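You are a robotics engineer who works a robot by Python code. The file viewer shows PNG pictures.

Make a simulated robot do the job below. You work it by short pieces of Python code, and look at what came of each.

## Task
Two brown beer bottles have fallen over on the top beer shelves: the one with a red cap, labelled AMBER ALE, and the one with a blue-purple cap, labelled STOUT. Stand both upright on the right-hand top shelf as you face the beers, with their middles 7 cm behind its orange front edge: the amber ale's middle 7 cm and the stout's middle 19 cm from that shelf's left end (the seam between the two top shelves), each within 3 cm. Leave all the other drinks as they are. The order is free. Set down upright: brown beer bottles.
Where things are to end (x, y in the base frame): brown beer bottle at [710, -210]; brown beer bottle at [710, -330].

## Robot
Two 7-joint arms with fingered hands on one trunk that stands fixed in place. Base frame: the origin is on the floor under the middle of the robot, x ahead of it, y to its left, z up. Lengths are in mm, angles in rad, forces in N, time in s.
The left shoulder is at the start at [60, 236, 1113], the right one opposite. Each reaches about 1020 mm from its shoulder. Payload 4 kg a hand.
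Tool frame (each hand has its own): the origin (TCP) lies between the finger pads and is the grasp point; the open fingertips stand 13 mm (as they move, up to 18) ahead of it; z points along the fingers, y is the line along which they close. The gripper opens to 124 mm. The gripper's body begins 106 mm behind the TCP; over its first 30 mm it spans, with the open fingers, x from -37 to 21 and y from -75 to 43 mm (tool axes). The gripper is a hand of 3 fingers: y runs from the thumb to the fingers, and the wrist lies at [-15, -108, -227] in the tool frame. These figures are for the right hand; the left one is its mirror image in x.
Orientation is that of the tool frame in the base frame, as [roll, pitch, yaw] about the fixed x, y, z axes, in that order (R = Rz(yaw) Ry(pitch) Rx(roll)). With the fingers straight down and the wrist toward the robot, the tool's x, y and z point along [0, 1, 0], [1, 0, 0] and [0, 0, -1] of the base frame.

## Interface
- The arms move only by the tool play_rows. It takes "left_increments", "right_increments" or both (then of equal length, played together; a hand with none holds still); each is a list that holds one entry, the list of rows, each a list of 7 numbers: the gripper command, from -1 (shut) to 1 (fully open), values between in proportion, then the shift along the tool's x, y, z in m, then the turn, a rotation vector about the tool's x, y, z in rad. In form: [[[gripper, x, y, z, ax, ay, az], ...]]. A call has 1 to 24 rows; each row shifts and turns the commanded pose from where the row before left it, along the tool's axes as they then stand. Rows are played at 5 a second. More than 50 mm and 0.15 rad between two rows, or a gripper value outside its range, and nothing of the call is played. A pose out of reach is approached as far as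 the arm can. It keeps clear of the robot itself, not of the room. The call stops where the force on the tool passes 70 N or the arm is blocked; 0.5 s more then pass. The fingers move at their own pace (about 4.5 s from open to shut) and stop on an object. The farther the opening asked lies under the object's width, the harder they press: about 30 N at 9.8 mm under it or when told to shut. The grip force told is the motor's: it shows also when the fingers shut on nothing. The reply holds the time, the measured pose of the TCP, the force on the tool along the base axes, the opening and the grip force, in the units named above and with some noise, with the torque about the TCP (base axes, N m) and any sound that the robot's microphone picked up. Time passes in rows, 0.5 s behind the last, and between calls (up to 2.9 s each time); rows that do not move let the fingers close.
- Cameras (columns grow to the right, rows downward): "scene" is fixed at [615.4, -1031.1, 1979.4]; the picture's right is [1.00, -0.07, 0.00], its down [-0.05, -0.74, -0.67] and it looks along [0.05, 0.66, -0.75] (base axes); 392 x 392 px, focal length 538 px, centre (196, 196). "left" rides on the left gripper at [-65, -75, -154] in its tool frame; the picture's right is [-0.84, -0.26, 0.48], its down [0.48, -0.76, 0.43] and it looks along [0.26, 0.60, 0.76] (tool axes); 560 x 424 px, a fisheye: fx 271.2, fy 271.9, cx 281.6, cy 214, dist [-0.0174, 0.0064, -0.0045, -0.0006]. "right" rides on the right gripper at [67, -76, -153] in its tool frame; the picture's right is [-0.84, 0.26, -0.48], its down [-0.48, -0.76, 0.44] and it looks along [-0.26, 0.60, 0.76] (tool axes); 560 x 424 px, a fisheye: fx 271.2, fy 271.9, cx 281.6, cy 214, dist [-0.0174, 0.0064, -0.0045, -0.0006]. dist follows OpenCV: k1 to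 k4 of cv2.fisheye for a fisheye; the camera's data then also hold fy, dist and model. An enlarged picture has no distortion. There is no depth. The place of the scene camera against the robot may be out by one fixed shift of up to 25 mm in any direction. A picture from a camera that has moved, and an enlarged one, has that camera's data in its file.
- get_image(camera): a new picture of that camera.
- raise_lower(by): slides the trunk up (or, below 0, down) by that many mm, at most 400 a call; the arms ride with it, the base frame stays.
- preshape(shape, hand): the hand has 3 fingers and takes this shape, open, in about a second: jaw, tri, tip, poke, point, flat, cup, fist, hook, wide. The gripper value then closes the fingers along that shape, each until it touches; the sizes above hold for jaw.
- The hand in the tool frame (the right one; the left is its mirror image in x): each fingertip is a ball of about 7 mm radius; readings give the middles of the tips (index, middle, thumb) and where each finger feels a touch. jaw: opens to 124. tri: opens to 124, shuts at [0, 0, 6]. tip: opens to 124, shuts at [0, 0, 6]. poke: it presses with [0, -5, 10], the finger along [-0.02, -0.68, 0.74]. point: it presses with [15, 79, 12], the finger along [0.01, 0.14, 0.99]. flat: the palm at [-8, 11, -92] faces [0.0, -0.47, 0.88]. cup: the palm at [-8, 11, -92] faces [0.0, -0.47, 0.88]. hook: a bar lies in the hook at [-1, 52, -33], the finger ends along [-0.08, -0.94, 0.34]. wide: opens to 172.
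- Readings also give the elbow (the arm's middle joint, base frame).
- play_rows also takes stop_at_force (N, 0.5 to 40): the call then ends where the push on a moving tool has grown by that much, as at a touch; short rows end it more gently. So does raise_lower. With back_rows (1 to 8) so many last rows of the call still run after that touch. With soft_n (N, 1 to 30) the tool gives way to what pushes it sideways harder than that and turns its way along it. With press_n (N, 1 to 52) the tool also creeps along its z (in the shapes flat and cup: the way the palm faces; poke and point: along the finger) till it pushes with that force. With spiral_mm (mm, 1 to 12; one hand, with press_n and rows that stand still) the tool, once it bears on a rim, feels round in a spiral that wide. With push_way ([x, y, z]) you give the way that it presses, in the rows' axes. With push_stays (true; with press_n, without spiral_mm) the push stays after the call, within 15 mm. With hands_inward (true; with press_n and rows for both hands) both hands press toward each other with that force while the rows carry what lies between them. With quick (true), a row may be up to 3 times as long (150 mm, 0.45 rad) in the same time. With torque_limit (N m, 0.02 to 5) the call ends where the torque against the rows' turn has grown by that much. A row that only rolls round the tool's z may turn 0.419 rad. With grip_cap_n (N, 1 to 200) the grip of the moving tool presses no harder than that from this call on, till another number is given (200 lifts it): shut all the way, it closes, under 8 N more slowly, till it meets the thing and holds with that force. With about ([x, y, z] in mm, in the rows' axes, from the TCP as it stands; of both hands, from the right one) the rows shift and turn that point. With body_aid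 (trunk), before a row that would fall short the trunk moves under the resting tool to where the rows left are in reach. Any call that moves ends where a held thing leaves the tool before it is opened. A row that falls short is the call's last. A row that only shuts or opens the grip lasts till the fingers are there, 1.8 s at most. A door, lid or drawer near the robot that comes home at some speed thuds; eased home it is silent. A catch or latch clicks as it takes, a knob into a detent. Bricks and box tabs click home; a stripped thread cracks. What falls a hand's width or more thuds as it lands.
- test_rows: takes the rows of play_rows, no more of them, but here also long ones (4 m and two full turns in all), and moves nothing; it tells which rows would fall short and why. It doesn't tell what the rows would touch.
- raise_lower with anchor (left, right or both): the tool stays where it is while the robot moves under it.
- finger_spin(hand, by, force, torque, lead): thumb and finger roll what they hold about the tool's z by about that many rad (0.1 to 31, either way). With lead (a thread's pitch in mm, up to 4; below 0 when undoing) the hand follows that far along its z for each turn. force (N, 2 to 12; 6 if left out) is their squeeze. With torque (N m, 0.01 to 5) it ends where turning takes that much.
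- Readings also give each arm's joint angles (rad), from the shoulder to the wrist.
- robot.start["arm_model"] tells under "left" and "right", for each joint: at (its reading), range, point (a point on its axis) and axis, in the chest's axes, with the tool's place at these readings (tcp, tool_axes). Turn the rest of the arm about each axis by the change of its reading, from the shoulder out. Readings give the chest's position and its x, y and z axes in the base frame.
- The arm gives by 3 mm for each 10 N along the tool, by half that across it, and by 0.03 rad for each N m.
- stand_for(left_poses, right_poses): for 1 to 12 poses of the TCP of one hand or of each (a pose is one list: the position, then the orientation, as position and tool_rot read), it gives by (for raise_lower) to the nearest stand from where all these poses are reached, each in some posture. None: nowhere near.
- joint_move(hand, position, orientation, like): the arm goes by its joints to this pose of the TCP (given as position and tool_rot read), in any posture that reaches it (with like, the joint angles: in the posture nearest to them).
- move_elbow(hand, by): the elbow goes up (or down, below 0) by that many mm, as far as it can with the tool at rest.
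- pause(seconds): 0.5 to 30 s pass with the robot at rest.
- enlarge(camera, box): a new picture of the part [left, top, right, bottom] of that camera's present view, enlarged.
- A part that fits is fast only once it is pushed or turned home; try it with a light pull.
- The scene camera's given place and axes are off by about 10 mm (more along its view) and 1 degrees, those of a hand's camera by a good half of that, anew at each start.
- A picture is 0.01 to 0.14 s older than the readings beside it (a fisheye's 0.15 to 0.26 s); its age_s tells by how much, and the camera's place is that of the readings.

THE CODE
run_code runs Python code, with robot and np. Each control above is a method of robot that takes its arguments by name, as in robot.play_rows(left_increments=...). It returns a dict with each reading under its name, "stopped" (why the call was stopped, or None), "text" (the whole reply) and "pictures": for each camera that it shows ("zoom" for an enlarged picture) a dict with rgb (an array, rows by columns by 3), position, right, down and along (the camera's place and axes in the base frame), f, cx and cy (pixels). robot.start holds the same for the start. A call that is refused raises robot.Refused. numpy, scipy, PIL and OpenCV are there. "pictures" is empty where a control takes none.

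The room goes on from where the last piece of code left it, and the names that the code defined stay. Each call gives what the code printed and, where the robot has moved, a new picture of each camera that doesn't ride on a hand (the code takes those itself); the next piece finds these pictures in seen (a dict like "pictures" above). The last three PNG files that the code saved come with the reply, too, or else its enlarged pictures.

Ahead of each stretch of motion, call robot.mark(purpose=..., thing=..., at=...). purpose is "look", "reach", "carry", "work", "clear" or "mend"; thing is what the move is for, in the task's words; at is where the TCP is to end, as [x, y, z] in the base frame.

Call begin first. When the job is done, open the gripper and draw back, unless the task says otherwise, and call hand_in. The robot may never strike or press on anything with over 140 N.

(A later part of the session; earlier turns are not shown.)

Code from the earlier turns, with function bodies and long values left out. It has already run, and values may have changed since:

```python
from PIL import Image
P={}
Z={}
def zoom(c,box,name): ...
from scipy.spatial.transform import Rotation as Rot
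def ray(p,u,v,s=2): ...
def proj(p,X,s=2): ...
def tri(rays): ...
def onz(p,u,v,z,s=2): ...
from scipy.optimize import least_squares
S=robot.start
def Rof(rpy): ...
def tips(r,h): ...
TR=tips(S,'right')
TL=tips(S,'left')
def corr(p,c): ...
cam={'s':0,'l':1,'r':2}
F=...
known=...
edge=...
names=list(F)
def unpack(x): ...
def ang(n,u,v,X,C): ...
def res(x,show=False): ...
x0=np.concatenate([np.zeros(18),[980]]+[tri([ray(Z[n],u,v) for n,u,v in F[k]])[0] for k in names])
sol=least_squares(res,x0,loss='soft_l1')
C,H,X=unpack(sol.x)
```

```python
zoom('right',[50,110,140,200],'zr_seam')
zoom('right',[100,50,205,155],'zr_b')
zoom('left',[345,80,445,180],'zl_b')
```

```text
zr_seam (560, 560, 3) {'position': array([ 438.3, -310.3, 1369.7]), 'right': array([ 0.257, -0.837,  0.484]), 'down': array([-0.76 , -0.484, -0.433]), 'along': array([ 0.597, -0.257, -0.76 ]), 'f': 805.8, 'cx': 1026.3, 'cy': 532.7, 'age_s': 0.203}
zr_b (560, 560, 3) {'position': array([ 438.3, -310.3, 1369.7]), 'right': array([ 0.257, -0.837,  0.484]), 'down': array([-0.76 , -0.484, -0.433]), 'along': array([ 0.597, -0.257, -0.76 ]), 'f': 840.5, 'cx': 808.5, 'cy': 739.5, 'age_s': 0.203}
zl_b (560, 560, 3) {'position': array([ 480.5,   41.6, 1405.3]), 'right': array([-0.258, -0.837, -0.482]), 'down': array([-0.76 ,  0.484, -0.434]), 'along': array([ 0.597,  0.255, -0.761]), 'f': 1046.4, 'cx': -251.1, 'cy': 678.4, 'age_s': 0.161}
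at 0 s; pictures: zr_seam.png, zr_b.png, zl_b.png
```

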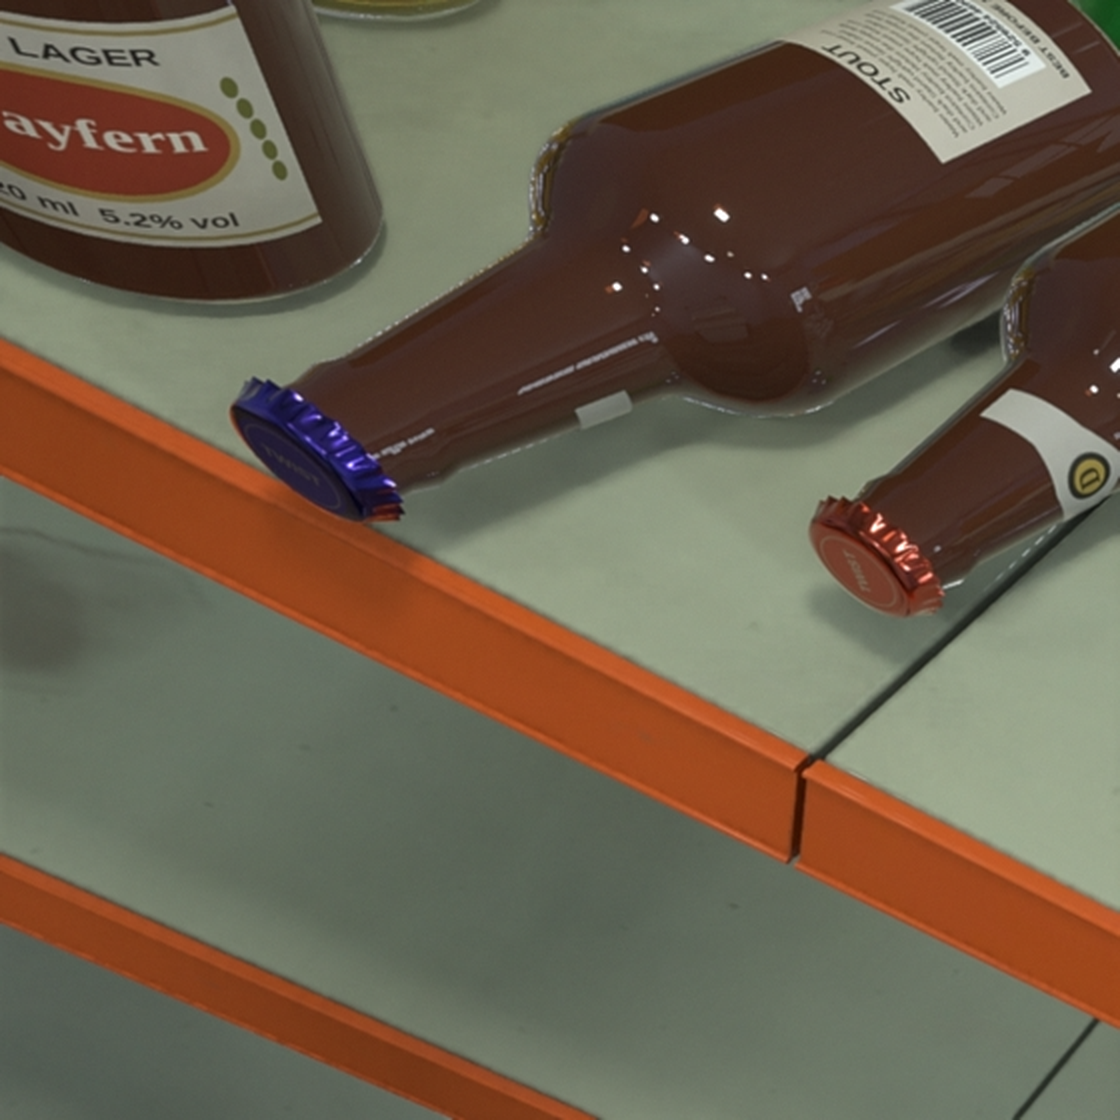

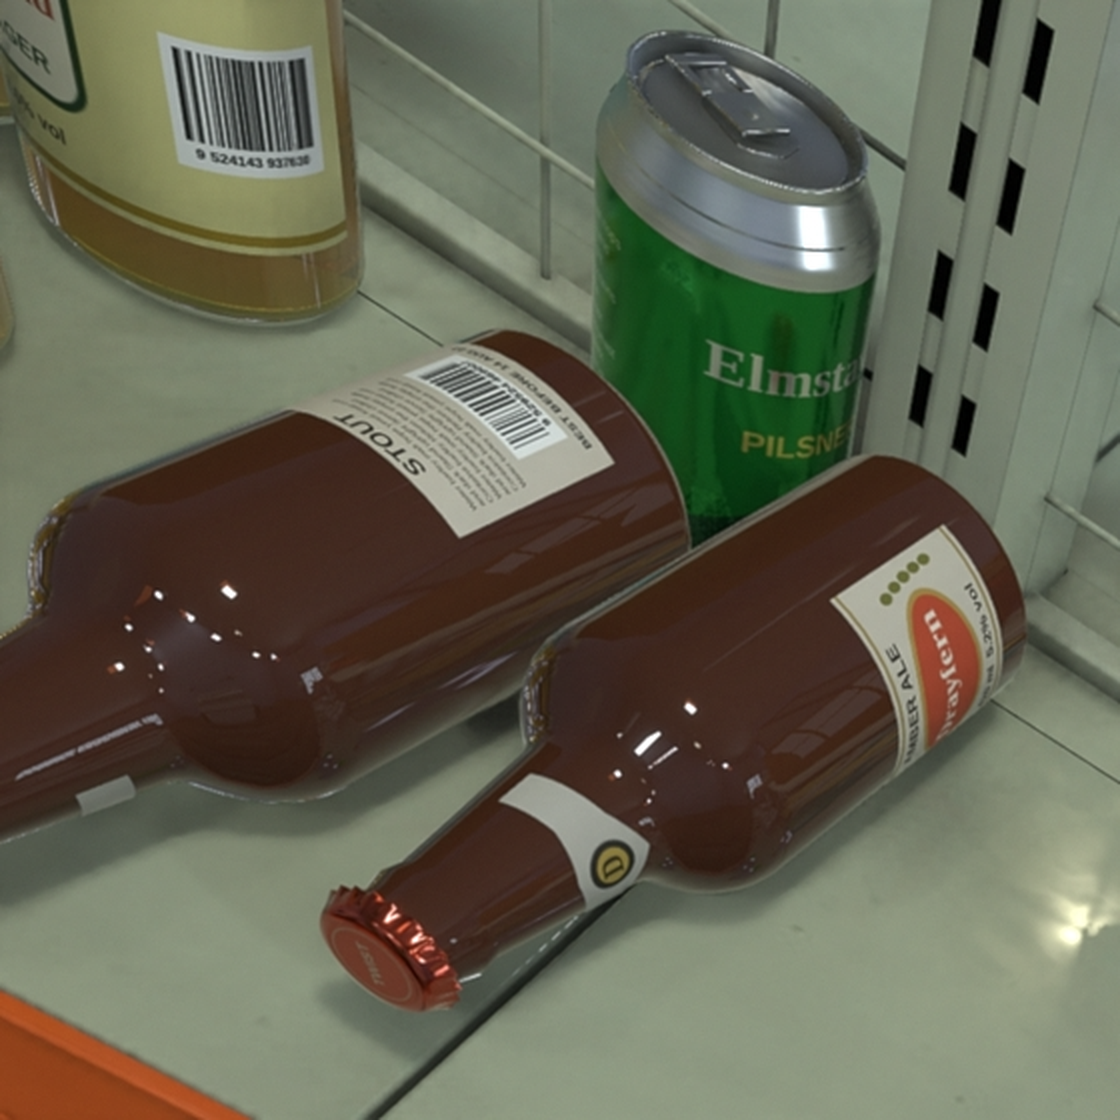

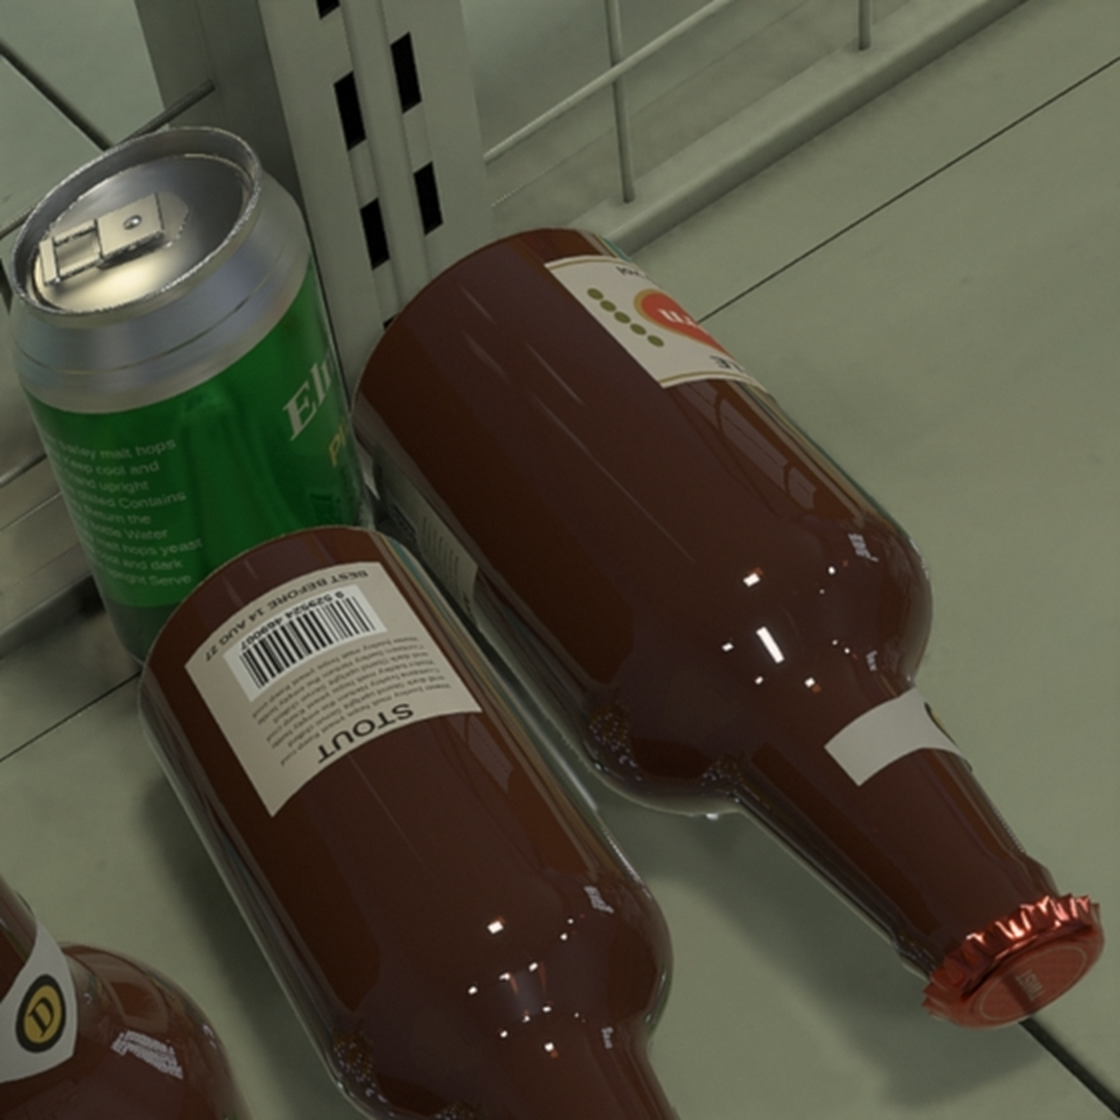

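```python
F={'seam':[('zs',105,531),('zl',725,889),('zr_seam',817,755)],
'seamlow':[('zl',734,957),('zr_seam',792,862)],
'red':[('zs',179,463),('zl_b',1030,984),('zr_b',370,966)],
'blue':[('zs',69,337),('zl',485,999),('zr_seam',292,466)],
'green':[('zs_lh',693,474),('zl_f',778,82),('zl',15,683),('zr',297,378)],
'can':[('zs',670,213),('zl_b',137,222),('zr_b',747,112)],
'sl1':[('zs',392,338),('zl_b',481,711),('zr_b',462,537)],
'sl2':[('zs',511,339),('zr_b',613,462)],
'al1':[('zs',518,428),('zl_b',662,388),('zr_b',832,599)],
'al2':[('zs',638,427),('zl_b',544,263),('zr_b',944,526)],
'D':[('zs',306,484),('zr_b',612,865)],
'g3':[('zs_rb',672,343),('zl_rb',968,88)],
'gold3':[('zs_full',562,104),('zl_full',509,122),('zr',622,205)],
'gold2':[('zs_full',485,98),('zl_full',501,184),('zr',350,78)],
'seam2':[('zl_full',906,511),('zr_full',230,484)],
}
edge=[('zr_f',0,201),('zr_f',494,454),('zr_f',1003,722),('zr',0,681),('zr_seam',1120,912),('zr_seam',0,336),('zl_f',620,575),('zl_f',1100,341),('zl_f',98,836),('zl',1120,695),('zl',260,1118),('zl_rb',1120,903),('zs',61,0),('zs',127,784),('zs_rb',103,784),('zs_lh',521,232)]
names=list(F)
def res(x,show=False):
    C,h,X=unpack(x); r=[]
    for i,k in enumerate(names):
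        for n,u,v in F[k]:
            e=ang(n,u,v,X[i],C)/(0.003 if 'full' in n else 0.0012); r+=list(e)
            if show and np.linalg.norm(e)>1.2: print(k,n,np.linalg.norm(e).round(1))
    for j,(n,u,v,T) in enumerate(known):
        e=ang(n,u,v,T,C)/(0.002 if n[1]=='s' else (0.006 if j<8 else 0.015)); r+=list(e)
        if show and np.linalg.norm(e)>1.2: print('tip',n,np.linalg.norm(e).round(1))
    for n,u,v in edge:
        o,d=ray(corr(Z[n],C[cam[n[1]]]),u,v); nn=np.cross([0,1,0],np.array([X[0][0],0,h])-o); nn/=np.linalg.norm(nn); r.append(d@nn/0.0015)
        if show and abs(r[-1])>1.2: print('edge',n,round(r[-1],1))
    r+=list((X[0]-[645,-140,h])/[5,3,0.3]); r+=list((X[1][:2]-X[0][:2]+[5,0])/2); r.append((X[-1][1]-X[0][1])/2)
    r+=list(C[0,:3]/15)+list(C[0,3:]/0.015)+list((C[1:,:3]/4).ravel())+list((C[1:,3:]/0.009).ravel())
    return np.array(r)
x0=np.concatenate([np.zeros(18),[980]]+[tri([ray(Z[n],u,v) for n,u,v in F[k]])[0] for k in names])
sol=least_squares(res,x0,loss='soft_l1',f_scale=2)
C,H,X=unpack(sol.x); res(sol.x,True)
print(C,H); cov=np.linalg.inv(sol.jac.T@sol.jac); print('sd',np.sqrt(np.diag(cov))[18:28])
PT=dict(zip(names,X))
for k,x in zip(names,X): print(k,x)
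def cc(n): return corr(Z[n],C[cam[n[1]]])
sil={'blue':[('zs',320,267),('zs',480,269),('zl_b',160,775),('zl_b',290,1020),('zl_b',470,632),('zl_b',610,833),('zr_b',150,462),('zr_b',400,365),('zr_b',400,760),('zr_b',500,698)],
'red':[('zs',420,386),('zs',620,386),('zs',430,544),('zs',620,547),('zl_b',700,323),('zl_b',870,498),('zl_b',500,645),('zl_b',560,722),('zr_b',620,597),('zr_b',800,487),('zr_b',820,842),('zr_b',950,728)]}
def rs(x):
    r=[]
    for i,k in enumerate(sil):
        a=np.array([np.cos(x[1+i]),np.sin(x[1+i]),x[3+i]]); c=PT[k]+[0,x[5+2*i],x[6+2*i]]
        for n,u,v in sil[k]:
            o,d=ray(cc(n),u,v); nn=np.cross(d,a); nn/=np.linalg.norm(nn); r.append(abs((c-o)@nn)-x[0])
    return r+list(x[5:])
s2=least_squares(rs,[34,0,0,0,0,0,0,0,0]); print(s2.x,np.array(s2.fun))
for nm,u,v in [('A',282,150),('B',168,309),('C',672,343)]: print(nm,onz(cc('zs_rb'),u,v,PT['green'][2]))
print('gold1',onz(cc('zs_lh'),702,231,PT['gold2'][2]))
print('bases',onz(cc('zs'),557,325,PT['blue'][2]),onz(cc('zs'),689,463,PT['red'][2]))
# hand geometry
RL=Rof(S['left_tool_rot']);pL=np.array(S['left_position'])
for nm,u,v,xx in [('ttip',130,274,0),('tIP',146,226,-9),('tMCP',178,138,-11),('tbase',217,0,-10),('tip',478,278,-8),('DIP',484,239,-17),('PIP',467,168,-22),('MCP',381,48,-20)]:
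    o,d=ray(cc('zs_lh'),u,v); o=RL.T@(o-pL); d=RL.T@d; print(nm,o+d*(xx-o[0])/d[0])
```

```text
green zl_f 1.2
green zl 1.3
tip zr_f 1.3
edge zr_f -1.4
edge zr_f 2.0
edge zr 1.2
edge zl_f -1.2
[[-5.389  6.164  4.857 -0.001 -0.001 -0.   ]
 [ 0.467  5.646  2.344  0.002  0.     0.005]
 [ 8.167 -5.868  4.22  -0.007  0.004 -0.002]] 971.1612802007171
sd [2.468 1.772 1.252 2.461 1.982 1.319 2.814 1.8   1.211 2.396]
seam [ 653.954 -136.098  971.157]
seamlow [ 642.871 -135.118  937.024]
red [ 686.081 -126.568 1000.841]
blue [ 643.365  -44.128 1001.512]
green [ 705.992   39.791 1188.56 ]
can [ 904.019  -77.825 1091.578]
sl1 [ 786.705  -81.652 1028.416]
sl2 [ 838.639  -86.232 1028.198]
al1 [ 831.678 -148.017 1035.575]
al2 [ 882.986 -152.371 1036.072]
D [ 741.507 -146.444 1005.593]
g3 [ 895.302 -554.676 1190.239]
gold3 [ 887.736   57.999 1243.279]
gold2 [ 800.604   83.14  1242.743]
seam2 [ 651.779 -136.97   622.88 ]
[34.716 -0.103 -0.084 -0.001  0.01   0.053 -0.291 -0.349 -0.1  ] [-0.16   0.549  0.458  1.327  1.006  0.176 -0.553 -0.367  0.583 -0.383  0.198  0.383 -0.151  0.916 -0.235 -0.894 -0.728 -0.831 -0.58   0.068  0.554
 -1.336  0.053 -0.291 -0.349 -0.1  ]
A [ 747.699 -442.027 1188.56 ]
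B [ 688.398 -522.126 1188.56 ]
C [ 895.991 -553.598 1188.56 ]
gold1 [ 716.52   131.093 1242.743]
bases [ 867.452  -52.304 1001.512] [ 911.713 -141.927 1000.841]
ttip [  0.    -68.692   1.679]
tIP [ -9.    -59.134 -25.022]
tMCP [-11.    -42.697 -63.372]
tbase [ -10.     -22.729 -118.119]
tip [-8.    69.215  4.445]
DIP [-17.     72.036 -18.655]
PIP [-22.     66.495 -52.77 ]
MCP [ -20.      36.537 -102.317]
at 0 s; pictures: none, as the robot has not moved
```

```python
HS=969.
prof=np.array([(0,0),(0,31),(3,34.5),(127,34.5),(134,33),(140,29),(149,20),(158,17),(212,13),(214,15.5),(221,14.5),(221,0)],float)
gprof=np.array([(0,0),(0,38),(150,38),(200,20),(274,14),(274,0)],float)
cprof=np.array([(0,0),(0,33),(123,33),(123,0)],float)
def sd_rev(Pts,base,ax,pr):
    d=Pts-base; s=d@ax; r=np.linalg.norm(d-np.outer(s,ax),axis=1); q=np.c_[s,r]
    best=np.full(len(Pts),1e9)
    for a,b in zip(pr[:-1],pr[1:]):
        t=np.clip((q-a)@(b-a)/((b-a)@(b-a)),0,1); best=np.minimum(best,np.linalg.norm(q-a-np.outer(t,b-a),axis=1))
    ins=(s>0)&(s<pr[-1,0])&(r<np.interp(s,pr[1:-1,0],pr[1:-1,1]))
    return np.where(ins,-best,best)
UP=np.array([0,0,1.])
def lying(cap,phi): 
    a=-np.array([np.cos(phi),np.sin(phi),0]); c=np.array([cap[0],cap[1],HS+34.5]); return (c-221*a,a,prof)
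OB={'stout':lying(PT['blue'],-0.103),'amber':lying(PT['red'],-0.084),
'lager':(np.array([706,40,HS]),UP,prof),'A':(np.array([748,-442,HS]),UP,prof),'B':(np.array([688,-522,HS]),UP,prof),'C':(np.array([896,-554,HS]),UP,prof),
'g1':(np.array([716,131,HS]),UP,gprof),'g2':(np.array([800,83,HS]),UP,gprof),'g3':(np.array([888,58,HS]),UP,gprof),'can':(np.array([904,-78,HS]),UP,cprof)}
def hand(gap):
    k=(124-gap)/124.; L=[]
    def seg(a,b,ra,rb,nm,n=6):
        for t in np.linspace(0,1,n): L.append((np.array(a)*(1-t)+np.array(b)*t,ra*(1-t)+rb*t,nm))
    zt=5+22*k*(1-k); ty=gap/2+7
    for sx in (1,-1):
        tip=(8.5*sx,ty,zt);dip=(10*sx,72-48*k,zt-23+5*k);pip=(12*sx-1,66.5-30*k,-53+10*k);mcp=(13*sx-2,36.5,-102)
        seg(tip,dip,7,9,'ftip');seg(dip,pip,9,11,'fmid');seg(pip,mcp,11,11,'fprox')
        seg((8*sx-4,26,-112),(12*sx-8,-45,-160),15,20,'palm')
    tip=(0,-ty,2+5*k+16*k*(1-k));ip=(0,-59+42*k,-25+8*k);mcp=(0,-43+22*k,-63+3*k)
    seg(tip,ip,7.5,10,'ttip');seg(ip,mcp,10,13,'tmid');seg(mcp,(0,-23,-118),15,18,'tbase')
    seg((-15,-66,-171),(-15,-108,-227),40,48,'wrist',3); L.append((np.array([67,-76,-153.]),22,'cam'))
    return np.array([l[0] for l in L]),np.array([l[1] for l in L]),[l[2] for l in L]
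def clear(p,R,gap,skip=(),extra=None):
    Q,r,nm=hand(gap)
    if extra is not None: Q=np.vstack([Q,extra]); r=np.r_[r,np.zeros(len(extra))]; nm=nm+['held']*len(extra)
    W=p+Q@R.T; out={}
    for k,o in OB.items():
        if k in skip: continue
        d=sd_rev(W,*o)-r; i=d.argmin(); out[k]=(round(float(d[i]),1),nm[i])
    d=np.where(W[:,0]>640,W[:,2]-HS,np.hypot(W[:,0]-640,np.maximum(W[:,2]-HS,0)))-r; i=d.argmin(); out['shelf']=(round(float(d[i]),1),nm[i])
    d=915-W[:,0]-r; i=d.argmin(); out['back']=(round(float(d[i]),1),nm[i])
    return out
def grasp(o,s,tilt,roll,dz=5,dy=0):
    base,a,_=o; z=-UP; y=np.cross(z,a); R=np.array([a,y,z]).T
    R=R@Rot.from_rotvec([np.radians(roll),0,0]).as_matrix()@Rot.from_rotvec([0,-np.radians(tilt),0]).as_matrix()
    return base+a*s-R[:,2]*dz+R[:,1]*dy,R
for s in (95,100,105):
  for tilt,roll in [(0,0),(0,10),(0,15),(10,0),(10,10),(20,0)]:
    p,R=grasp(OB['stout'],s,tilt,roll,dy=3)
    print(s,tilt,roll,p.round(),(p+R@[-15,-108,-227]).round(),{k:v for k,v in clear(p,R,82).items() if v[0]<30})
```

```text
95 0 0 [ 769.  -54. 1008.] [ 773. -163. 1236.] {'stout': (1.7, 'ttip'), 'amber': (-2.1, 'ttip'), 'lager': (23.1, 'fmid'), 'shelf': (22.6, 'ftip')}
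95 0 10 [ 769.  -53. 1008.] [ 777. -121. 1250.] {'stout': (1.7, 'ttip'), 'amber': (-1.6, 'ttip'), 'lager': (19.7, 'fmid'), 'g2': (25.7, 'fmid'), 'shelf': (13.8, 'ftip')}
95 0 15 [ 769.  -53. 1008.] [ 779. -100. 1255.] {'stout': (1.7, 'ttip'), 'amber': (-0.6, 'ttip'), 'lager': (18.6, 'fmid'), 'g2': (22.2, 'fmid'), 'shelf': (9.5, 'ftip')}
95 10 0 [ 768.  -54. 1008.] [ 733. -159. 1235.] {'stout': (1.7, 'ttip'), 'amber': (-2.4, 'ttip'), 'lager': (15.0, 'fmid'), 'shelf': (21.2, 'ftip')}
95 10 10 [ 768.  -53. 1008.] [ 737. -117. 1249.] {'stout': (1.7, 'ttip'), 'amber': (-1.9, 'ttip'), 'lager': (9.0, 'fprox'), 'g2': (26.6, 'fmid'), 'shelf': (12.4, 'ftip')}
95 20 0 [ 767.  -54. 1008.] [ 693. -155. 1227.] {'stout': (1.6, 'ttip'), 'amber': (-2.7, 'ttip'), 'lager': (7.3, 'fprox'), 'shelf': (20.0, 'ftip')}
100 0 0 [ 764.  -54. 1008.] [ 768. -163. 1236.] {'stout': (1.7, 'ttip'), 'amber': (1.5, 'ttip'), 'lager': (18.7, 'fmid'), 'shelf': (22.6, 'ftip')}
100 0 10 [ 764.  -53. 1008.] [ 772. -121. 1250.] {'stout': (1.7, 'ttip'), 'amber': (2.0, 'ttip'), 'lager': (15.1, 'fmid'), 'g2': (26.1, 'fmid'), 'shelf': (13.8, 'ftip')}
100 0 15 [ 764.  -52. 1008.] [ 774.  -99. 1255.] {'stout': (1.7, 'ttip'), 'amber': (3.0, 'ttip'), 'lager': (13.9, 'fmid'), 'g2': (22.6, 'fmid'), 'shelf': (9.5, 'ftip')}
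100 10 0 [ 763.  -53. 1008.] [ 728. -158. 1235.] {'stout': (1.7, 'ttip'), 'amber': (1.2, 'ttip'), 'lager': (10.7, 'fmid'), 'shelf': (21.2, 'ftip')}
100 10 10 [ 763.  -53. 1008.] [ 732. -117. 1249.] {'stout': (1.7, 'ttip'), 'amber': (1.7, 'ttip'), 'lager': (5.0, 'fprox'), 'g2': (27.6, 'fmid'), 'shelf': (12.4, 'ftip')}
100 20 0 [ 762.  -53. 1008.] [ 688. -154. 1227.] {'stout': (1.6, 'ttip'), 'amber': (0.9, 'ttip'), 'lager': (3.6, 'fprox'), 'shelf': (20.0, 'ftip')}
105 0 0 [ 759.  -53. 1008.] [ 763. -162. 1236.] {'stout': (1.7, 'ttip'), 'amber': (5.1, 'ttip'), 'lager': (14.4, 'fmid'), 'shelf': (22.6, 'ftip')}
105 0 10 [ 759.  -52. 1008.] [ 767. -120. 1250.] {'stout': (1.7, 'ttip'), 'amber': (5.6, 'ttip'), 'lager': (10.4, 'fmid'), 'g2': (26.9, 'fmid'), 'shelf': (13.8, 'ftip')}
105 0 15 [ 759.  -52. 1008.] [ 769.  -99. 1255.] {'stout': (1.7, 'ttip'), 'amber': (6.6, 'ttip'), 'lager': (9.1, 'fmid'), 'g2': (23.4, 'fmid'), 'shelf': (9.5, 'ftip')}
105 10 0 [ 758.  -53. 1008.] [ 723. -158. 1235.] {'stout': (1.7, 'ttip'), 'amber': (4.8, 'ttip'), 'lager': (6.6, 'fmid'), 'shelf': (21.2, 'ftip')}
105 10 10 [ 758.  -52. 1008.] [ 727. -116. 1249.] {'stout': (1.7, 'ttip'), 'amber': (5.3, 'ttip'), 'lager': (1.2, 'fprox'), 'g2': (29.0, 'fmid'), 'shelf': (12.4, 'ftip')}
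105 20 0 [ 757.  -53. 1008.] [ 683. -154. 1227.] {'stout': (1.6, 'ttip'), 'amber': (4.5, 'ttip'), 'lager': (-0.1, 'fmid'), 'shelf': (20.0, 'ftip')}
at 0 s; pictures: none, as the robot has not moved
```

```python
from scipy.spatial.transform import Slerp
def g_of(gap): return float(np.clip(gap/62.-1,-1,1))
def rows_of(p0,R0,poses):
    rows=[]
    for p,R,g in poses:
        rows.append([float(g)]+[float(v) for v in R0.T@(p-p0)/1000]+[float(v) for v in Rot.from_matrix(R0.T@R).as_rotvec()]); p0,R0=p,R
    return rows
def placeR(yaw,tilt=0):
    return Rot.from_euler('z',yaw,degrees=True).as_matrix()@np.array([[0,0,1.],[0,-1,0],[1,0,0]])@Rot.from_rotvec([0,-np.radians(tilt),0]).as_matrix()
cp=np.array(S['right_position']);cR=Rof(S['right_tool_rot'])
pg,Rg=grasp(OB['stout'],100,0,10,dy=3)
Rp=placeR(30); pp=np.array([710,-330,HS+100])
print(np.degrees(Rot.from_matrix(Rp@Rg.T).as_rotvec()))
sl=Slerp([0,1],Rot.from_matrix([Rg,Rp]))
poses=[(pg+[0,0,80],Rg,.3),(pg,Rg,.3),(pg+[-10,0,90],Rg,.3)]+[((pg+[-10,0,120])*(1-t)+t*(pp+[0,0,50]),sl(t).as_matrix(),.3) for t in (.25,.5,.75,1)]+[(pp,Rp,.3),(pp-Rp[:,2]*90,Rp,.3)]
r=robot.test_rows(right_increments=[rows_of(cp,cR,poses)]); print(r['text'])
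for tilt,roll in [(0,10),(10,10),(15,10),(20,10)]:
    pa,Ra=grasp(OB['amber'],88,tilt,roll)
    r=robot.test_rows(right_increments=[rows_of(cp,cR,[(pa+[-20,0,80],Ra,.3),(pa,Ra,.3)])]); print(tilt,roll,pa,r['text'])
print(r.keys())
AM=S['arm_model']['right']
def fk(q,chest=np.array(S['chest position'])):
    T=np.eye(3);t=np.zeros(3);pts=[]
    for i in range(7):
        a=np.array(AM['axis'][i]);c=np.array(AM['point'][i]);Ri=Rot.from_rotvec(a*(q[i]-AM['at'][i])).as_matrix()
        pts.append(T@c+t+chest); t=t+T@(c-Ri@c);T=T@Ri
    return T@np.array(AM['tcp'])+t+chest,T@np.array(AM['tool_axes']).T,np.array(pts)
lo,hi=np.array(AM['range']).T
def ik(p,R,q0,chest=np.array(S['chest position'])):
    def f(q):
        a,B,_=fk(q,chest); return np.r_[(a-p)/200,Rot.from_matrix(B@R.T).as_rotvec(),0.01*(q-q0)]
    s=least_squares(f,np.clip(q0,lo+1e-3,hi-1e-3),bounds=(lo,hi)); return s.x,np.linalg.norm(s.fun[:6])
def simulate(q,p0,R0,poses,n=6):
    for p,R,g in poses:
        s_=Slerp([0,1],Rot.from_matrix([R0,R]))
        for t in np.linspace(0,1,n+1)[1:]: q,e=ik(p0*(1-t)+p*t,s_(t).as_matrix(),q)
        p0,R0=p,R; J=fk(q)[2]; print(p.round(),q.round(2),round(e,3),'elbow',J[3].round(),'wrist',J[5].round())
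simulate(np.array(S['right_joint angles']),cp,cR,poses)
```

```text
[ 114.972   14.217 -112.901]
every row is in reach
right fingertips at the last pose, as now bent (base frame): [[670.0, -432.0, 1079.0], [670.0, -432.0, 1062.0], [599.0, -314.0, 1071.0]]
0 10 [ 818.685 -136.862 1008.424] right hand would fall short: row 1, 2 (row 1: the arm is stretched; short by 5.0 mm and 0.017 rad; the last pose is in reach with the trunk moved by 50.0 mm; with body_aid the robot looks for a place from which the rows are in reach)
right fingertips at the last pose, as now bent (base frame): [[815.0, -69.0, 993.0], [832.0, -70.0, 993.0], [812.0, -204.0, 1020.0]]
10 10 [ 817.818 -136.802 1008.349] every row is in reach
right fingertips at the last pose, as now bent (base frame): [[816.0, -69.0, 992.0], [832.0, -70.0, 995.0], [812.0, -205.0, 1020.0]]
15 10 [ 817.393 -136.783 1008.256] every row is in reach
right fingertips at the last pose, as now bent (base frame): [[816.0, -69.0, 991.0], [832.0, -70.0, 996.0], [811.0, -205.0, 1020.0]]
20 10 [ 816.976 -136.771 1008.127] every row is in reach
right fingertips at the last pose, as now bent (base frame): [[816.0, -69.0, 991.0], [832.0, -70.0, 996.0], [811.0, -204.0, 1020.0]]
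dict_keys(['stopped', 'text', 'every row is in reach', 'right fingertips at the last pose, as now bent (base frame)', 'pictures'])
[ 764.  -53. 1088.] [-0.12  1.05  0.4   0.67 -0.25  1.38 -1.12] 0.0 elbow [ 419. -236. 1291.] wrist [ 772. -121. 1330.]
[ 764.  -53. 1008.] [-0.06  1.07  0.39  0.85 -0.26  1.19 -1.15] 0.0 elbow [ 425. -255. 1277.] wrist [ 772. -121. 1250.]
[ 754.  -53. 1098.] [-0.12  1.01  0.4   0.74 -0.25  1.36 -1.11] 0.0 elbow [ 411. -244. 1305.] wrist [ 762. -121. 1340.]
[ 743. -122. 1126.] [ 0.31  0.74  0.58  1.23  0.16  0.88 -0.98] 0.0 elbow [ 346. -392. 1346.] wrist [ 704. -293. 1306.]
[ 732. -191. 1123.] [ 0.88  0.75  1.01  1.66  0.66  0.37 -1.18] 0.0 elbow [ 268. -517. 1306.] wrist [ 606. -390. 1213.]
[ 721. -261. 1121.] [ 1.29  1.42  1.65  2.    0.55 -0.39 -1.18] 0.0 elbow [ 208. -600. 1049.] wrist [ 512. -400. 1133.]
[ 710. -330. 1119.] [ 1.26  1.9   1.86  2.21  0.11 -1.03 -0.82] 0.0 elbow [ 213. -522.  883.] wrist [ 460. -350. 1104.]
[ 710. -330. 1069.] [ 1.32  1.99  1.78  2.2   0.02 -0.94 -0.82] 0.0 elbow [ 188. -506.  850.] wrist [ 460. -350. 1054.]
[ 632. -375. 1069.] [ 1.57  1.97  1.77  2.37  0.15 -0.89 -0.85] 0.0 elbow [ 100. -532.  851.] wrist [ 382. -395. 1054.]
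at 0 s; pictures: scene
```

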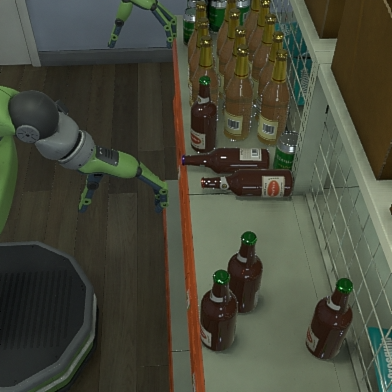

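```python
def sample(fn,vmax=40,wmax=0.13,ramp=3):
    ts=np.linspace(0,1,401); ps=[fn(t) for t in ts]
    c=np.r_[0,np.cumsum([max(np.linalg.norm(b[0]-a[0])/vmax,Rot.from_matrix(a[1].T@b[1]).magnitude()/wmax,1e-9) for a,b in zip(ps[:-1],ps[1:])])]
    n=1
    while True:
        w=np.array([min(1,(i+1)/ramp,(n-i)/ramp) for i in range(n)])
        if w.sum()>=c[-1]: break
        n+=1
    return [fn(float(np.interp(u,c,ts))) for u in np.cumsum(w)/w.sum()*c[-1]]
def line(p0,R0,p1,R1,g):
    s_=Slerp([0,1],Rot.from_matrix([R0,R1])); return lambda t:(p0*(1-t)+p1*t,s_(min(max(t,0),1)).as_matrix(),g)
def show(r):
    print('stopped',r['stopped']); print('\n'.join(l for l in r['text'].split('\n') if not l.startswith('left_') and not l.startswith('chest axes')))
def play(poses,**kw):
    global cp,cR,last
    for i in range(0,len(poses),24):
        ch=poses[i:i+24]
        last=robot.play_rows(right_increments=[rows_of(cp,cR,ch)],**kw)
        mp,mR=np.array(last['right_position']),Rof(last['right_tool_rot'])
        if last['stopped']: cp,cR=mp,mR; break
        cp,cR=ch[-1][0],ch[-1][1]
    show(last); print('err',mp-cp,Rot.from_matrix(mR@cR.T).as_rotvec())
    return last
def snap(c,name):
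    p=robot.get_image(camera=c)['pictures'][c]; Z[name]=p
    im=Image.fromarray(p['rgb']); im.resize((im.width*2,im.height*2),Image.LANCZOS).save(name+'.png'); return p
pre=pg+[0,0,75]
path=sample(line(cp,cR,pre,Rg,g_of(84)))
for p,R,g in path: print(p.round(),min(clear(p,R,100).items(),key=lambda kv:kv[1][0]))
```

```text
[ 522. -369. 1213.] ('A', (156.2, 'ftip'))
[ 536. -351. 1205.] ('A', (152.2, 'ftip'))
[ 557. -324. 1194.] ('A', (155.4, 'ftip'))
[ 577. -296. 1183.] ('A', (168.1, 'fmid'))
[ 598. -269. 1172.] ('amber', (174.1, 'ftip'))
[ 619. -242. 1161.] ('amber', (144.3, 'ftip'))
[ 640. -215. 1150.] ('amber', (118.4, 'ftip'))
[ 660. -188. 1139.] ('amber', (98.8, 'ftip'))
[ 681. -161. 1127.] ('stout', (85.6, 'ftip'))
[ 702. -134. 1116.] ('stout', (60.8, 'ftip'))
[ 723. -107. 1105.] ('stout', (43.3, 'ftip'))
[ 743.  -80. 1094.] ('lager', (25.7, 'fmid'))
[ 757.  -62. 1087.] ('lager', (18.0, 'fmid'))
[ 764.  -53. 1083.] ('lager', (16.5, 'fmid'))
at 0 s; pictures: none, as the robot has not moved
```

```python
robot.mark(purpose='reach',thing='stout bottle',at=[float(v) for v in pg])
play(path)
robot.pause(seconds=0.5)
snap('right','zr1_full'); snap('left','zl1_full'); zoom('scene',[170,80,310,220],'zs1')
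```

```text
stopped None
clock: 4.0
right_position: [764.5, -53.0, 1084.6]
right_tool_rot: [-2.962, -0.001, 3.038]
right_contact_force: [0.6, -0.5, 0.3]
right_moment: [0.04, -0.03, 0.0]
right_finger_gap: 83.6
right_gripper_force: 0.0
right_shape: jaw
right_fingertips: [[8.3, 48.2, 6.2], [-8.2, 49.1, 5.0], [-0.4, -50.5, 3.9]]
right_joint angles: [-0.129, 1.042, 0.379, 0.684, -0.236, 1.37, -1.126]
right_elbow: [417.0, -236.2, 1292.5]
right joints allow a turn about the tool's z of: [2.269, -0.175]
trunk travel left (down, up): [-476.0, 114.0]
chest position: [2.4, 0.4, 1113.8]
err [ 0.383 -0.233  1.697] [-0.005  0.002 -0.001]
zs1 (392, 392, 3) {'position': array([  615.4, -1031.1,  1979.4]), 'right': array([ 0.998, -0.071,  0.   ]), 'down': array([-0.053, -0.744, -0.666]), 'along': array([ 0.047,  0.664, -0.746]), 'f': 1507.8, 'cx': 72.8, 'cy': 324.8, 'age_s': 0.018}
at 5 s; pictures: scene, zr1_full.png, zl1_full.png, zs1.png
```

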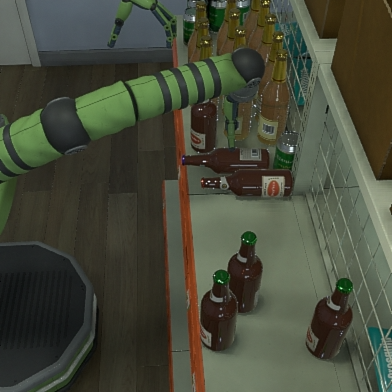

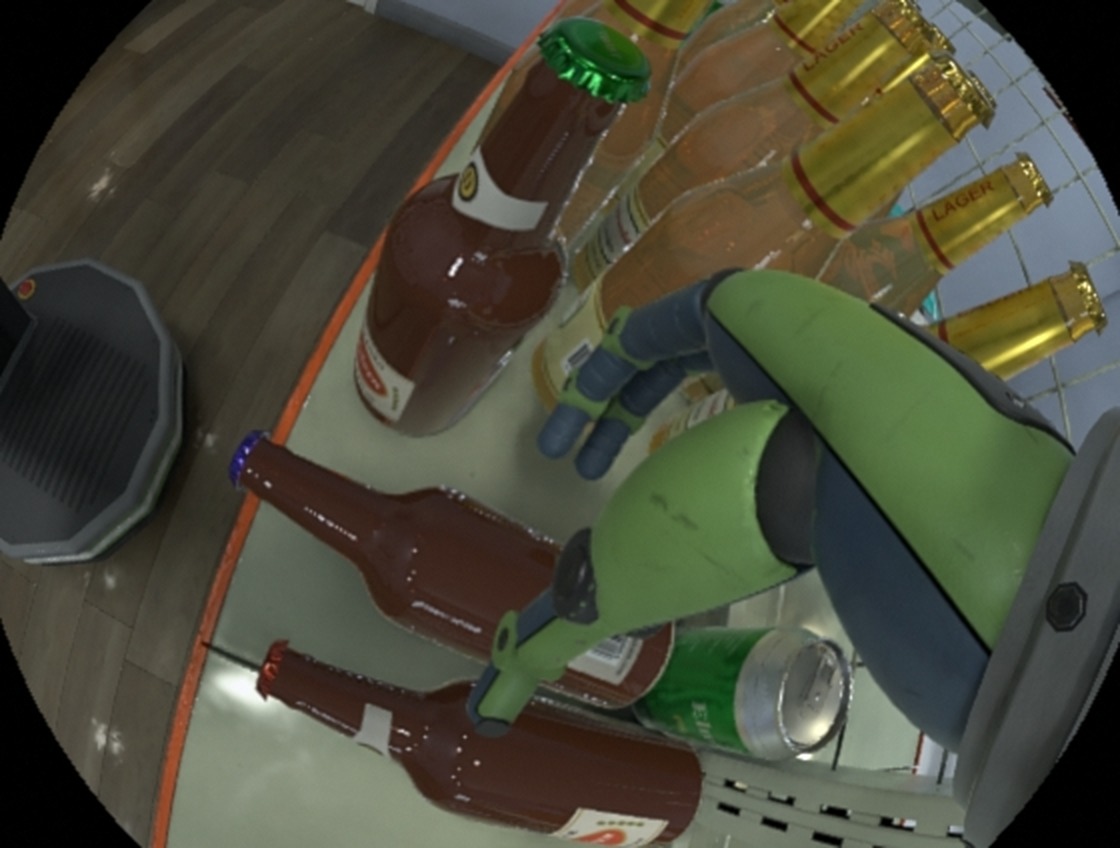

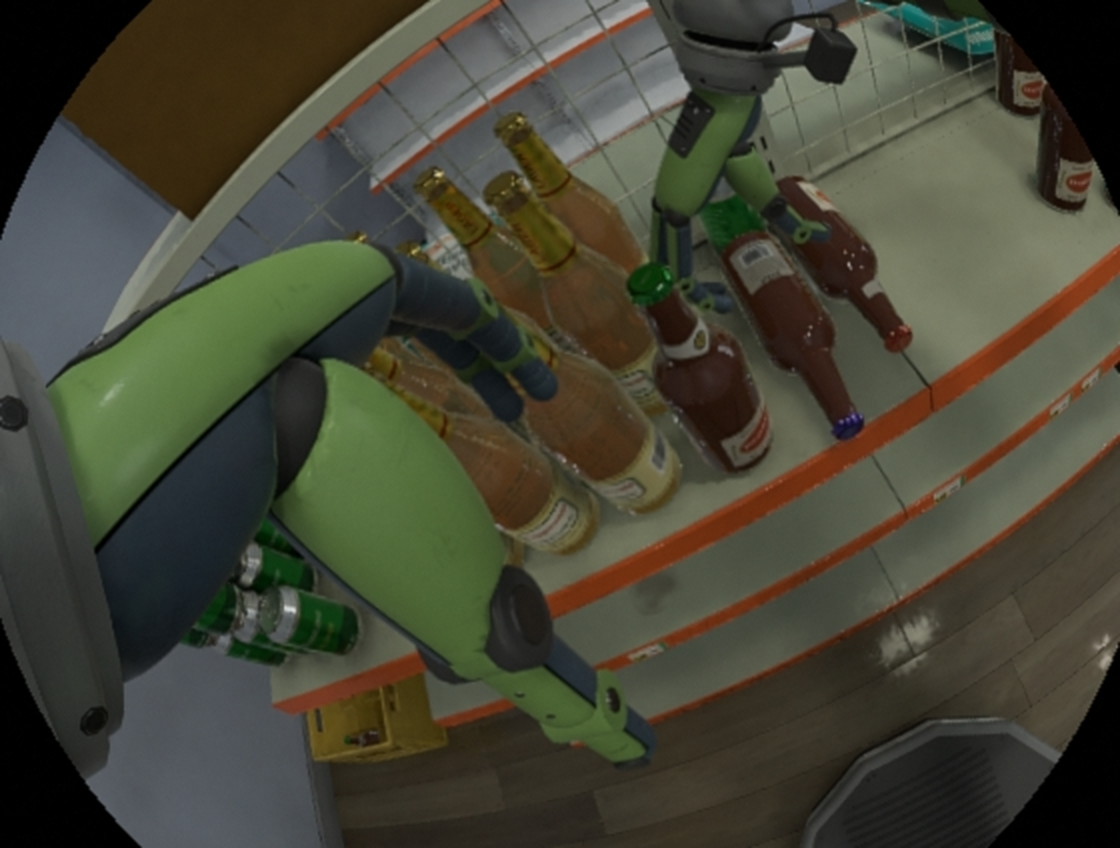

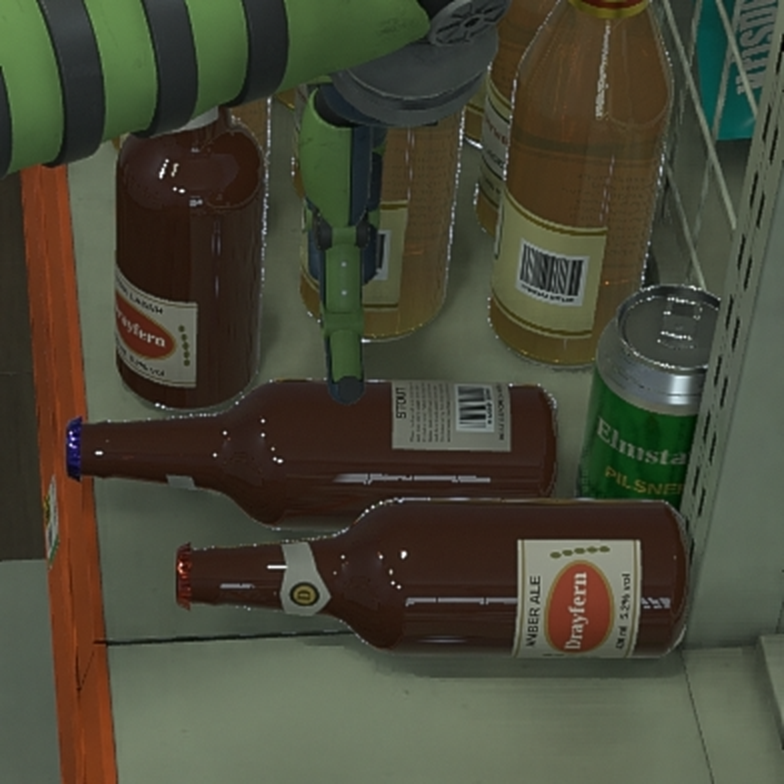

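```python
r1=robot.get_image(camera='right'); print(r1.keys())
zoom('left',[325,75,425,175],'zl1')
zoom('right',[90,200,310,420],'zr1')
T1=tips(last,'right'); print(T1)
for n in ['zl1','zs1','zr1']: print(n,[proj(cc(n),t).round() for t in T1])
for k in ['seam','red','blue','green','can','al1','al2','gold2','gold3']: print(k,proj(cc('zr1_full'),PT[k]).round(),proj(cc('zr1'),PT[k]).round())
```

```text
dict_keys(['stopped', 'text', 'taken', 'pictures'])
zl1 (560, 560, 3) {'position': array([ 479.7,   42.6, 1404.9]), 'right': array([-0.259, -0.837, -0.483]), 'down': array([-0.761,  0.485, -0.432]), 'along': array([ 0.595,  0.255, -0.762]), 'f': 1128.7, 'cx': -183.9, 'cy': 721.5, 'age_s': 0.177}
zr1 (560, 560, 3) {'position': array([ 692.5,  -93.6, 1248.5]), 'right': array([0.869, 0.25 , 0.428]), 'down': array([ 0.395, -0.871, -0.292]), 'along': array([ 0.299,  0.422, -0.856]), 'f': 413.4, 'cx': 501.3, 'cy': 25.8, 'age_s': 0.185}
[[ 761.019   -6.071 1069.898]
 [ 777.546   -6.684 1070.902]
 [ 759.693 -103.156 1089.783]]
zl1 [array([343., 900.]), array([305., 840.]), array([862., 501.])]
zs1 [array([322., 268.]), array([359., 266.]), array([346., 384.])]
zr1 [array([987.,  81.]), array([1045.,  107.]), array([887., 531.])]
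seam [206. 651.] [305. 486.]
red [265. 667.] [448. 494.]
blue [241. 459.] [440. 105.]
green [610.  56.] [1088. -631.]
can [813. 699.] [1460.  545.]
al1 [579. 809.] [1032.  758.]
al2 [667. 822.] [1201.  806.]
gold2 [973.  91.] [1982. -751.]
gold3 [1094.  298.] [2324. -272.]
at 5 s; pictures: zl1.png, zr1.png
```

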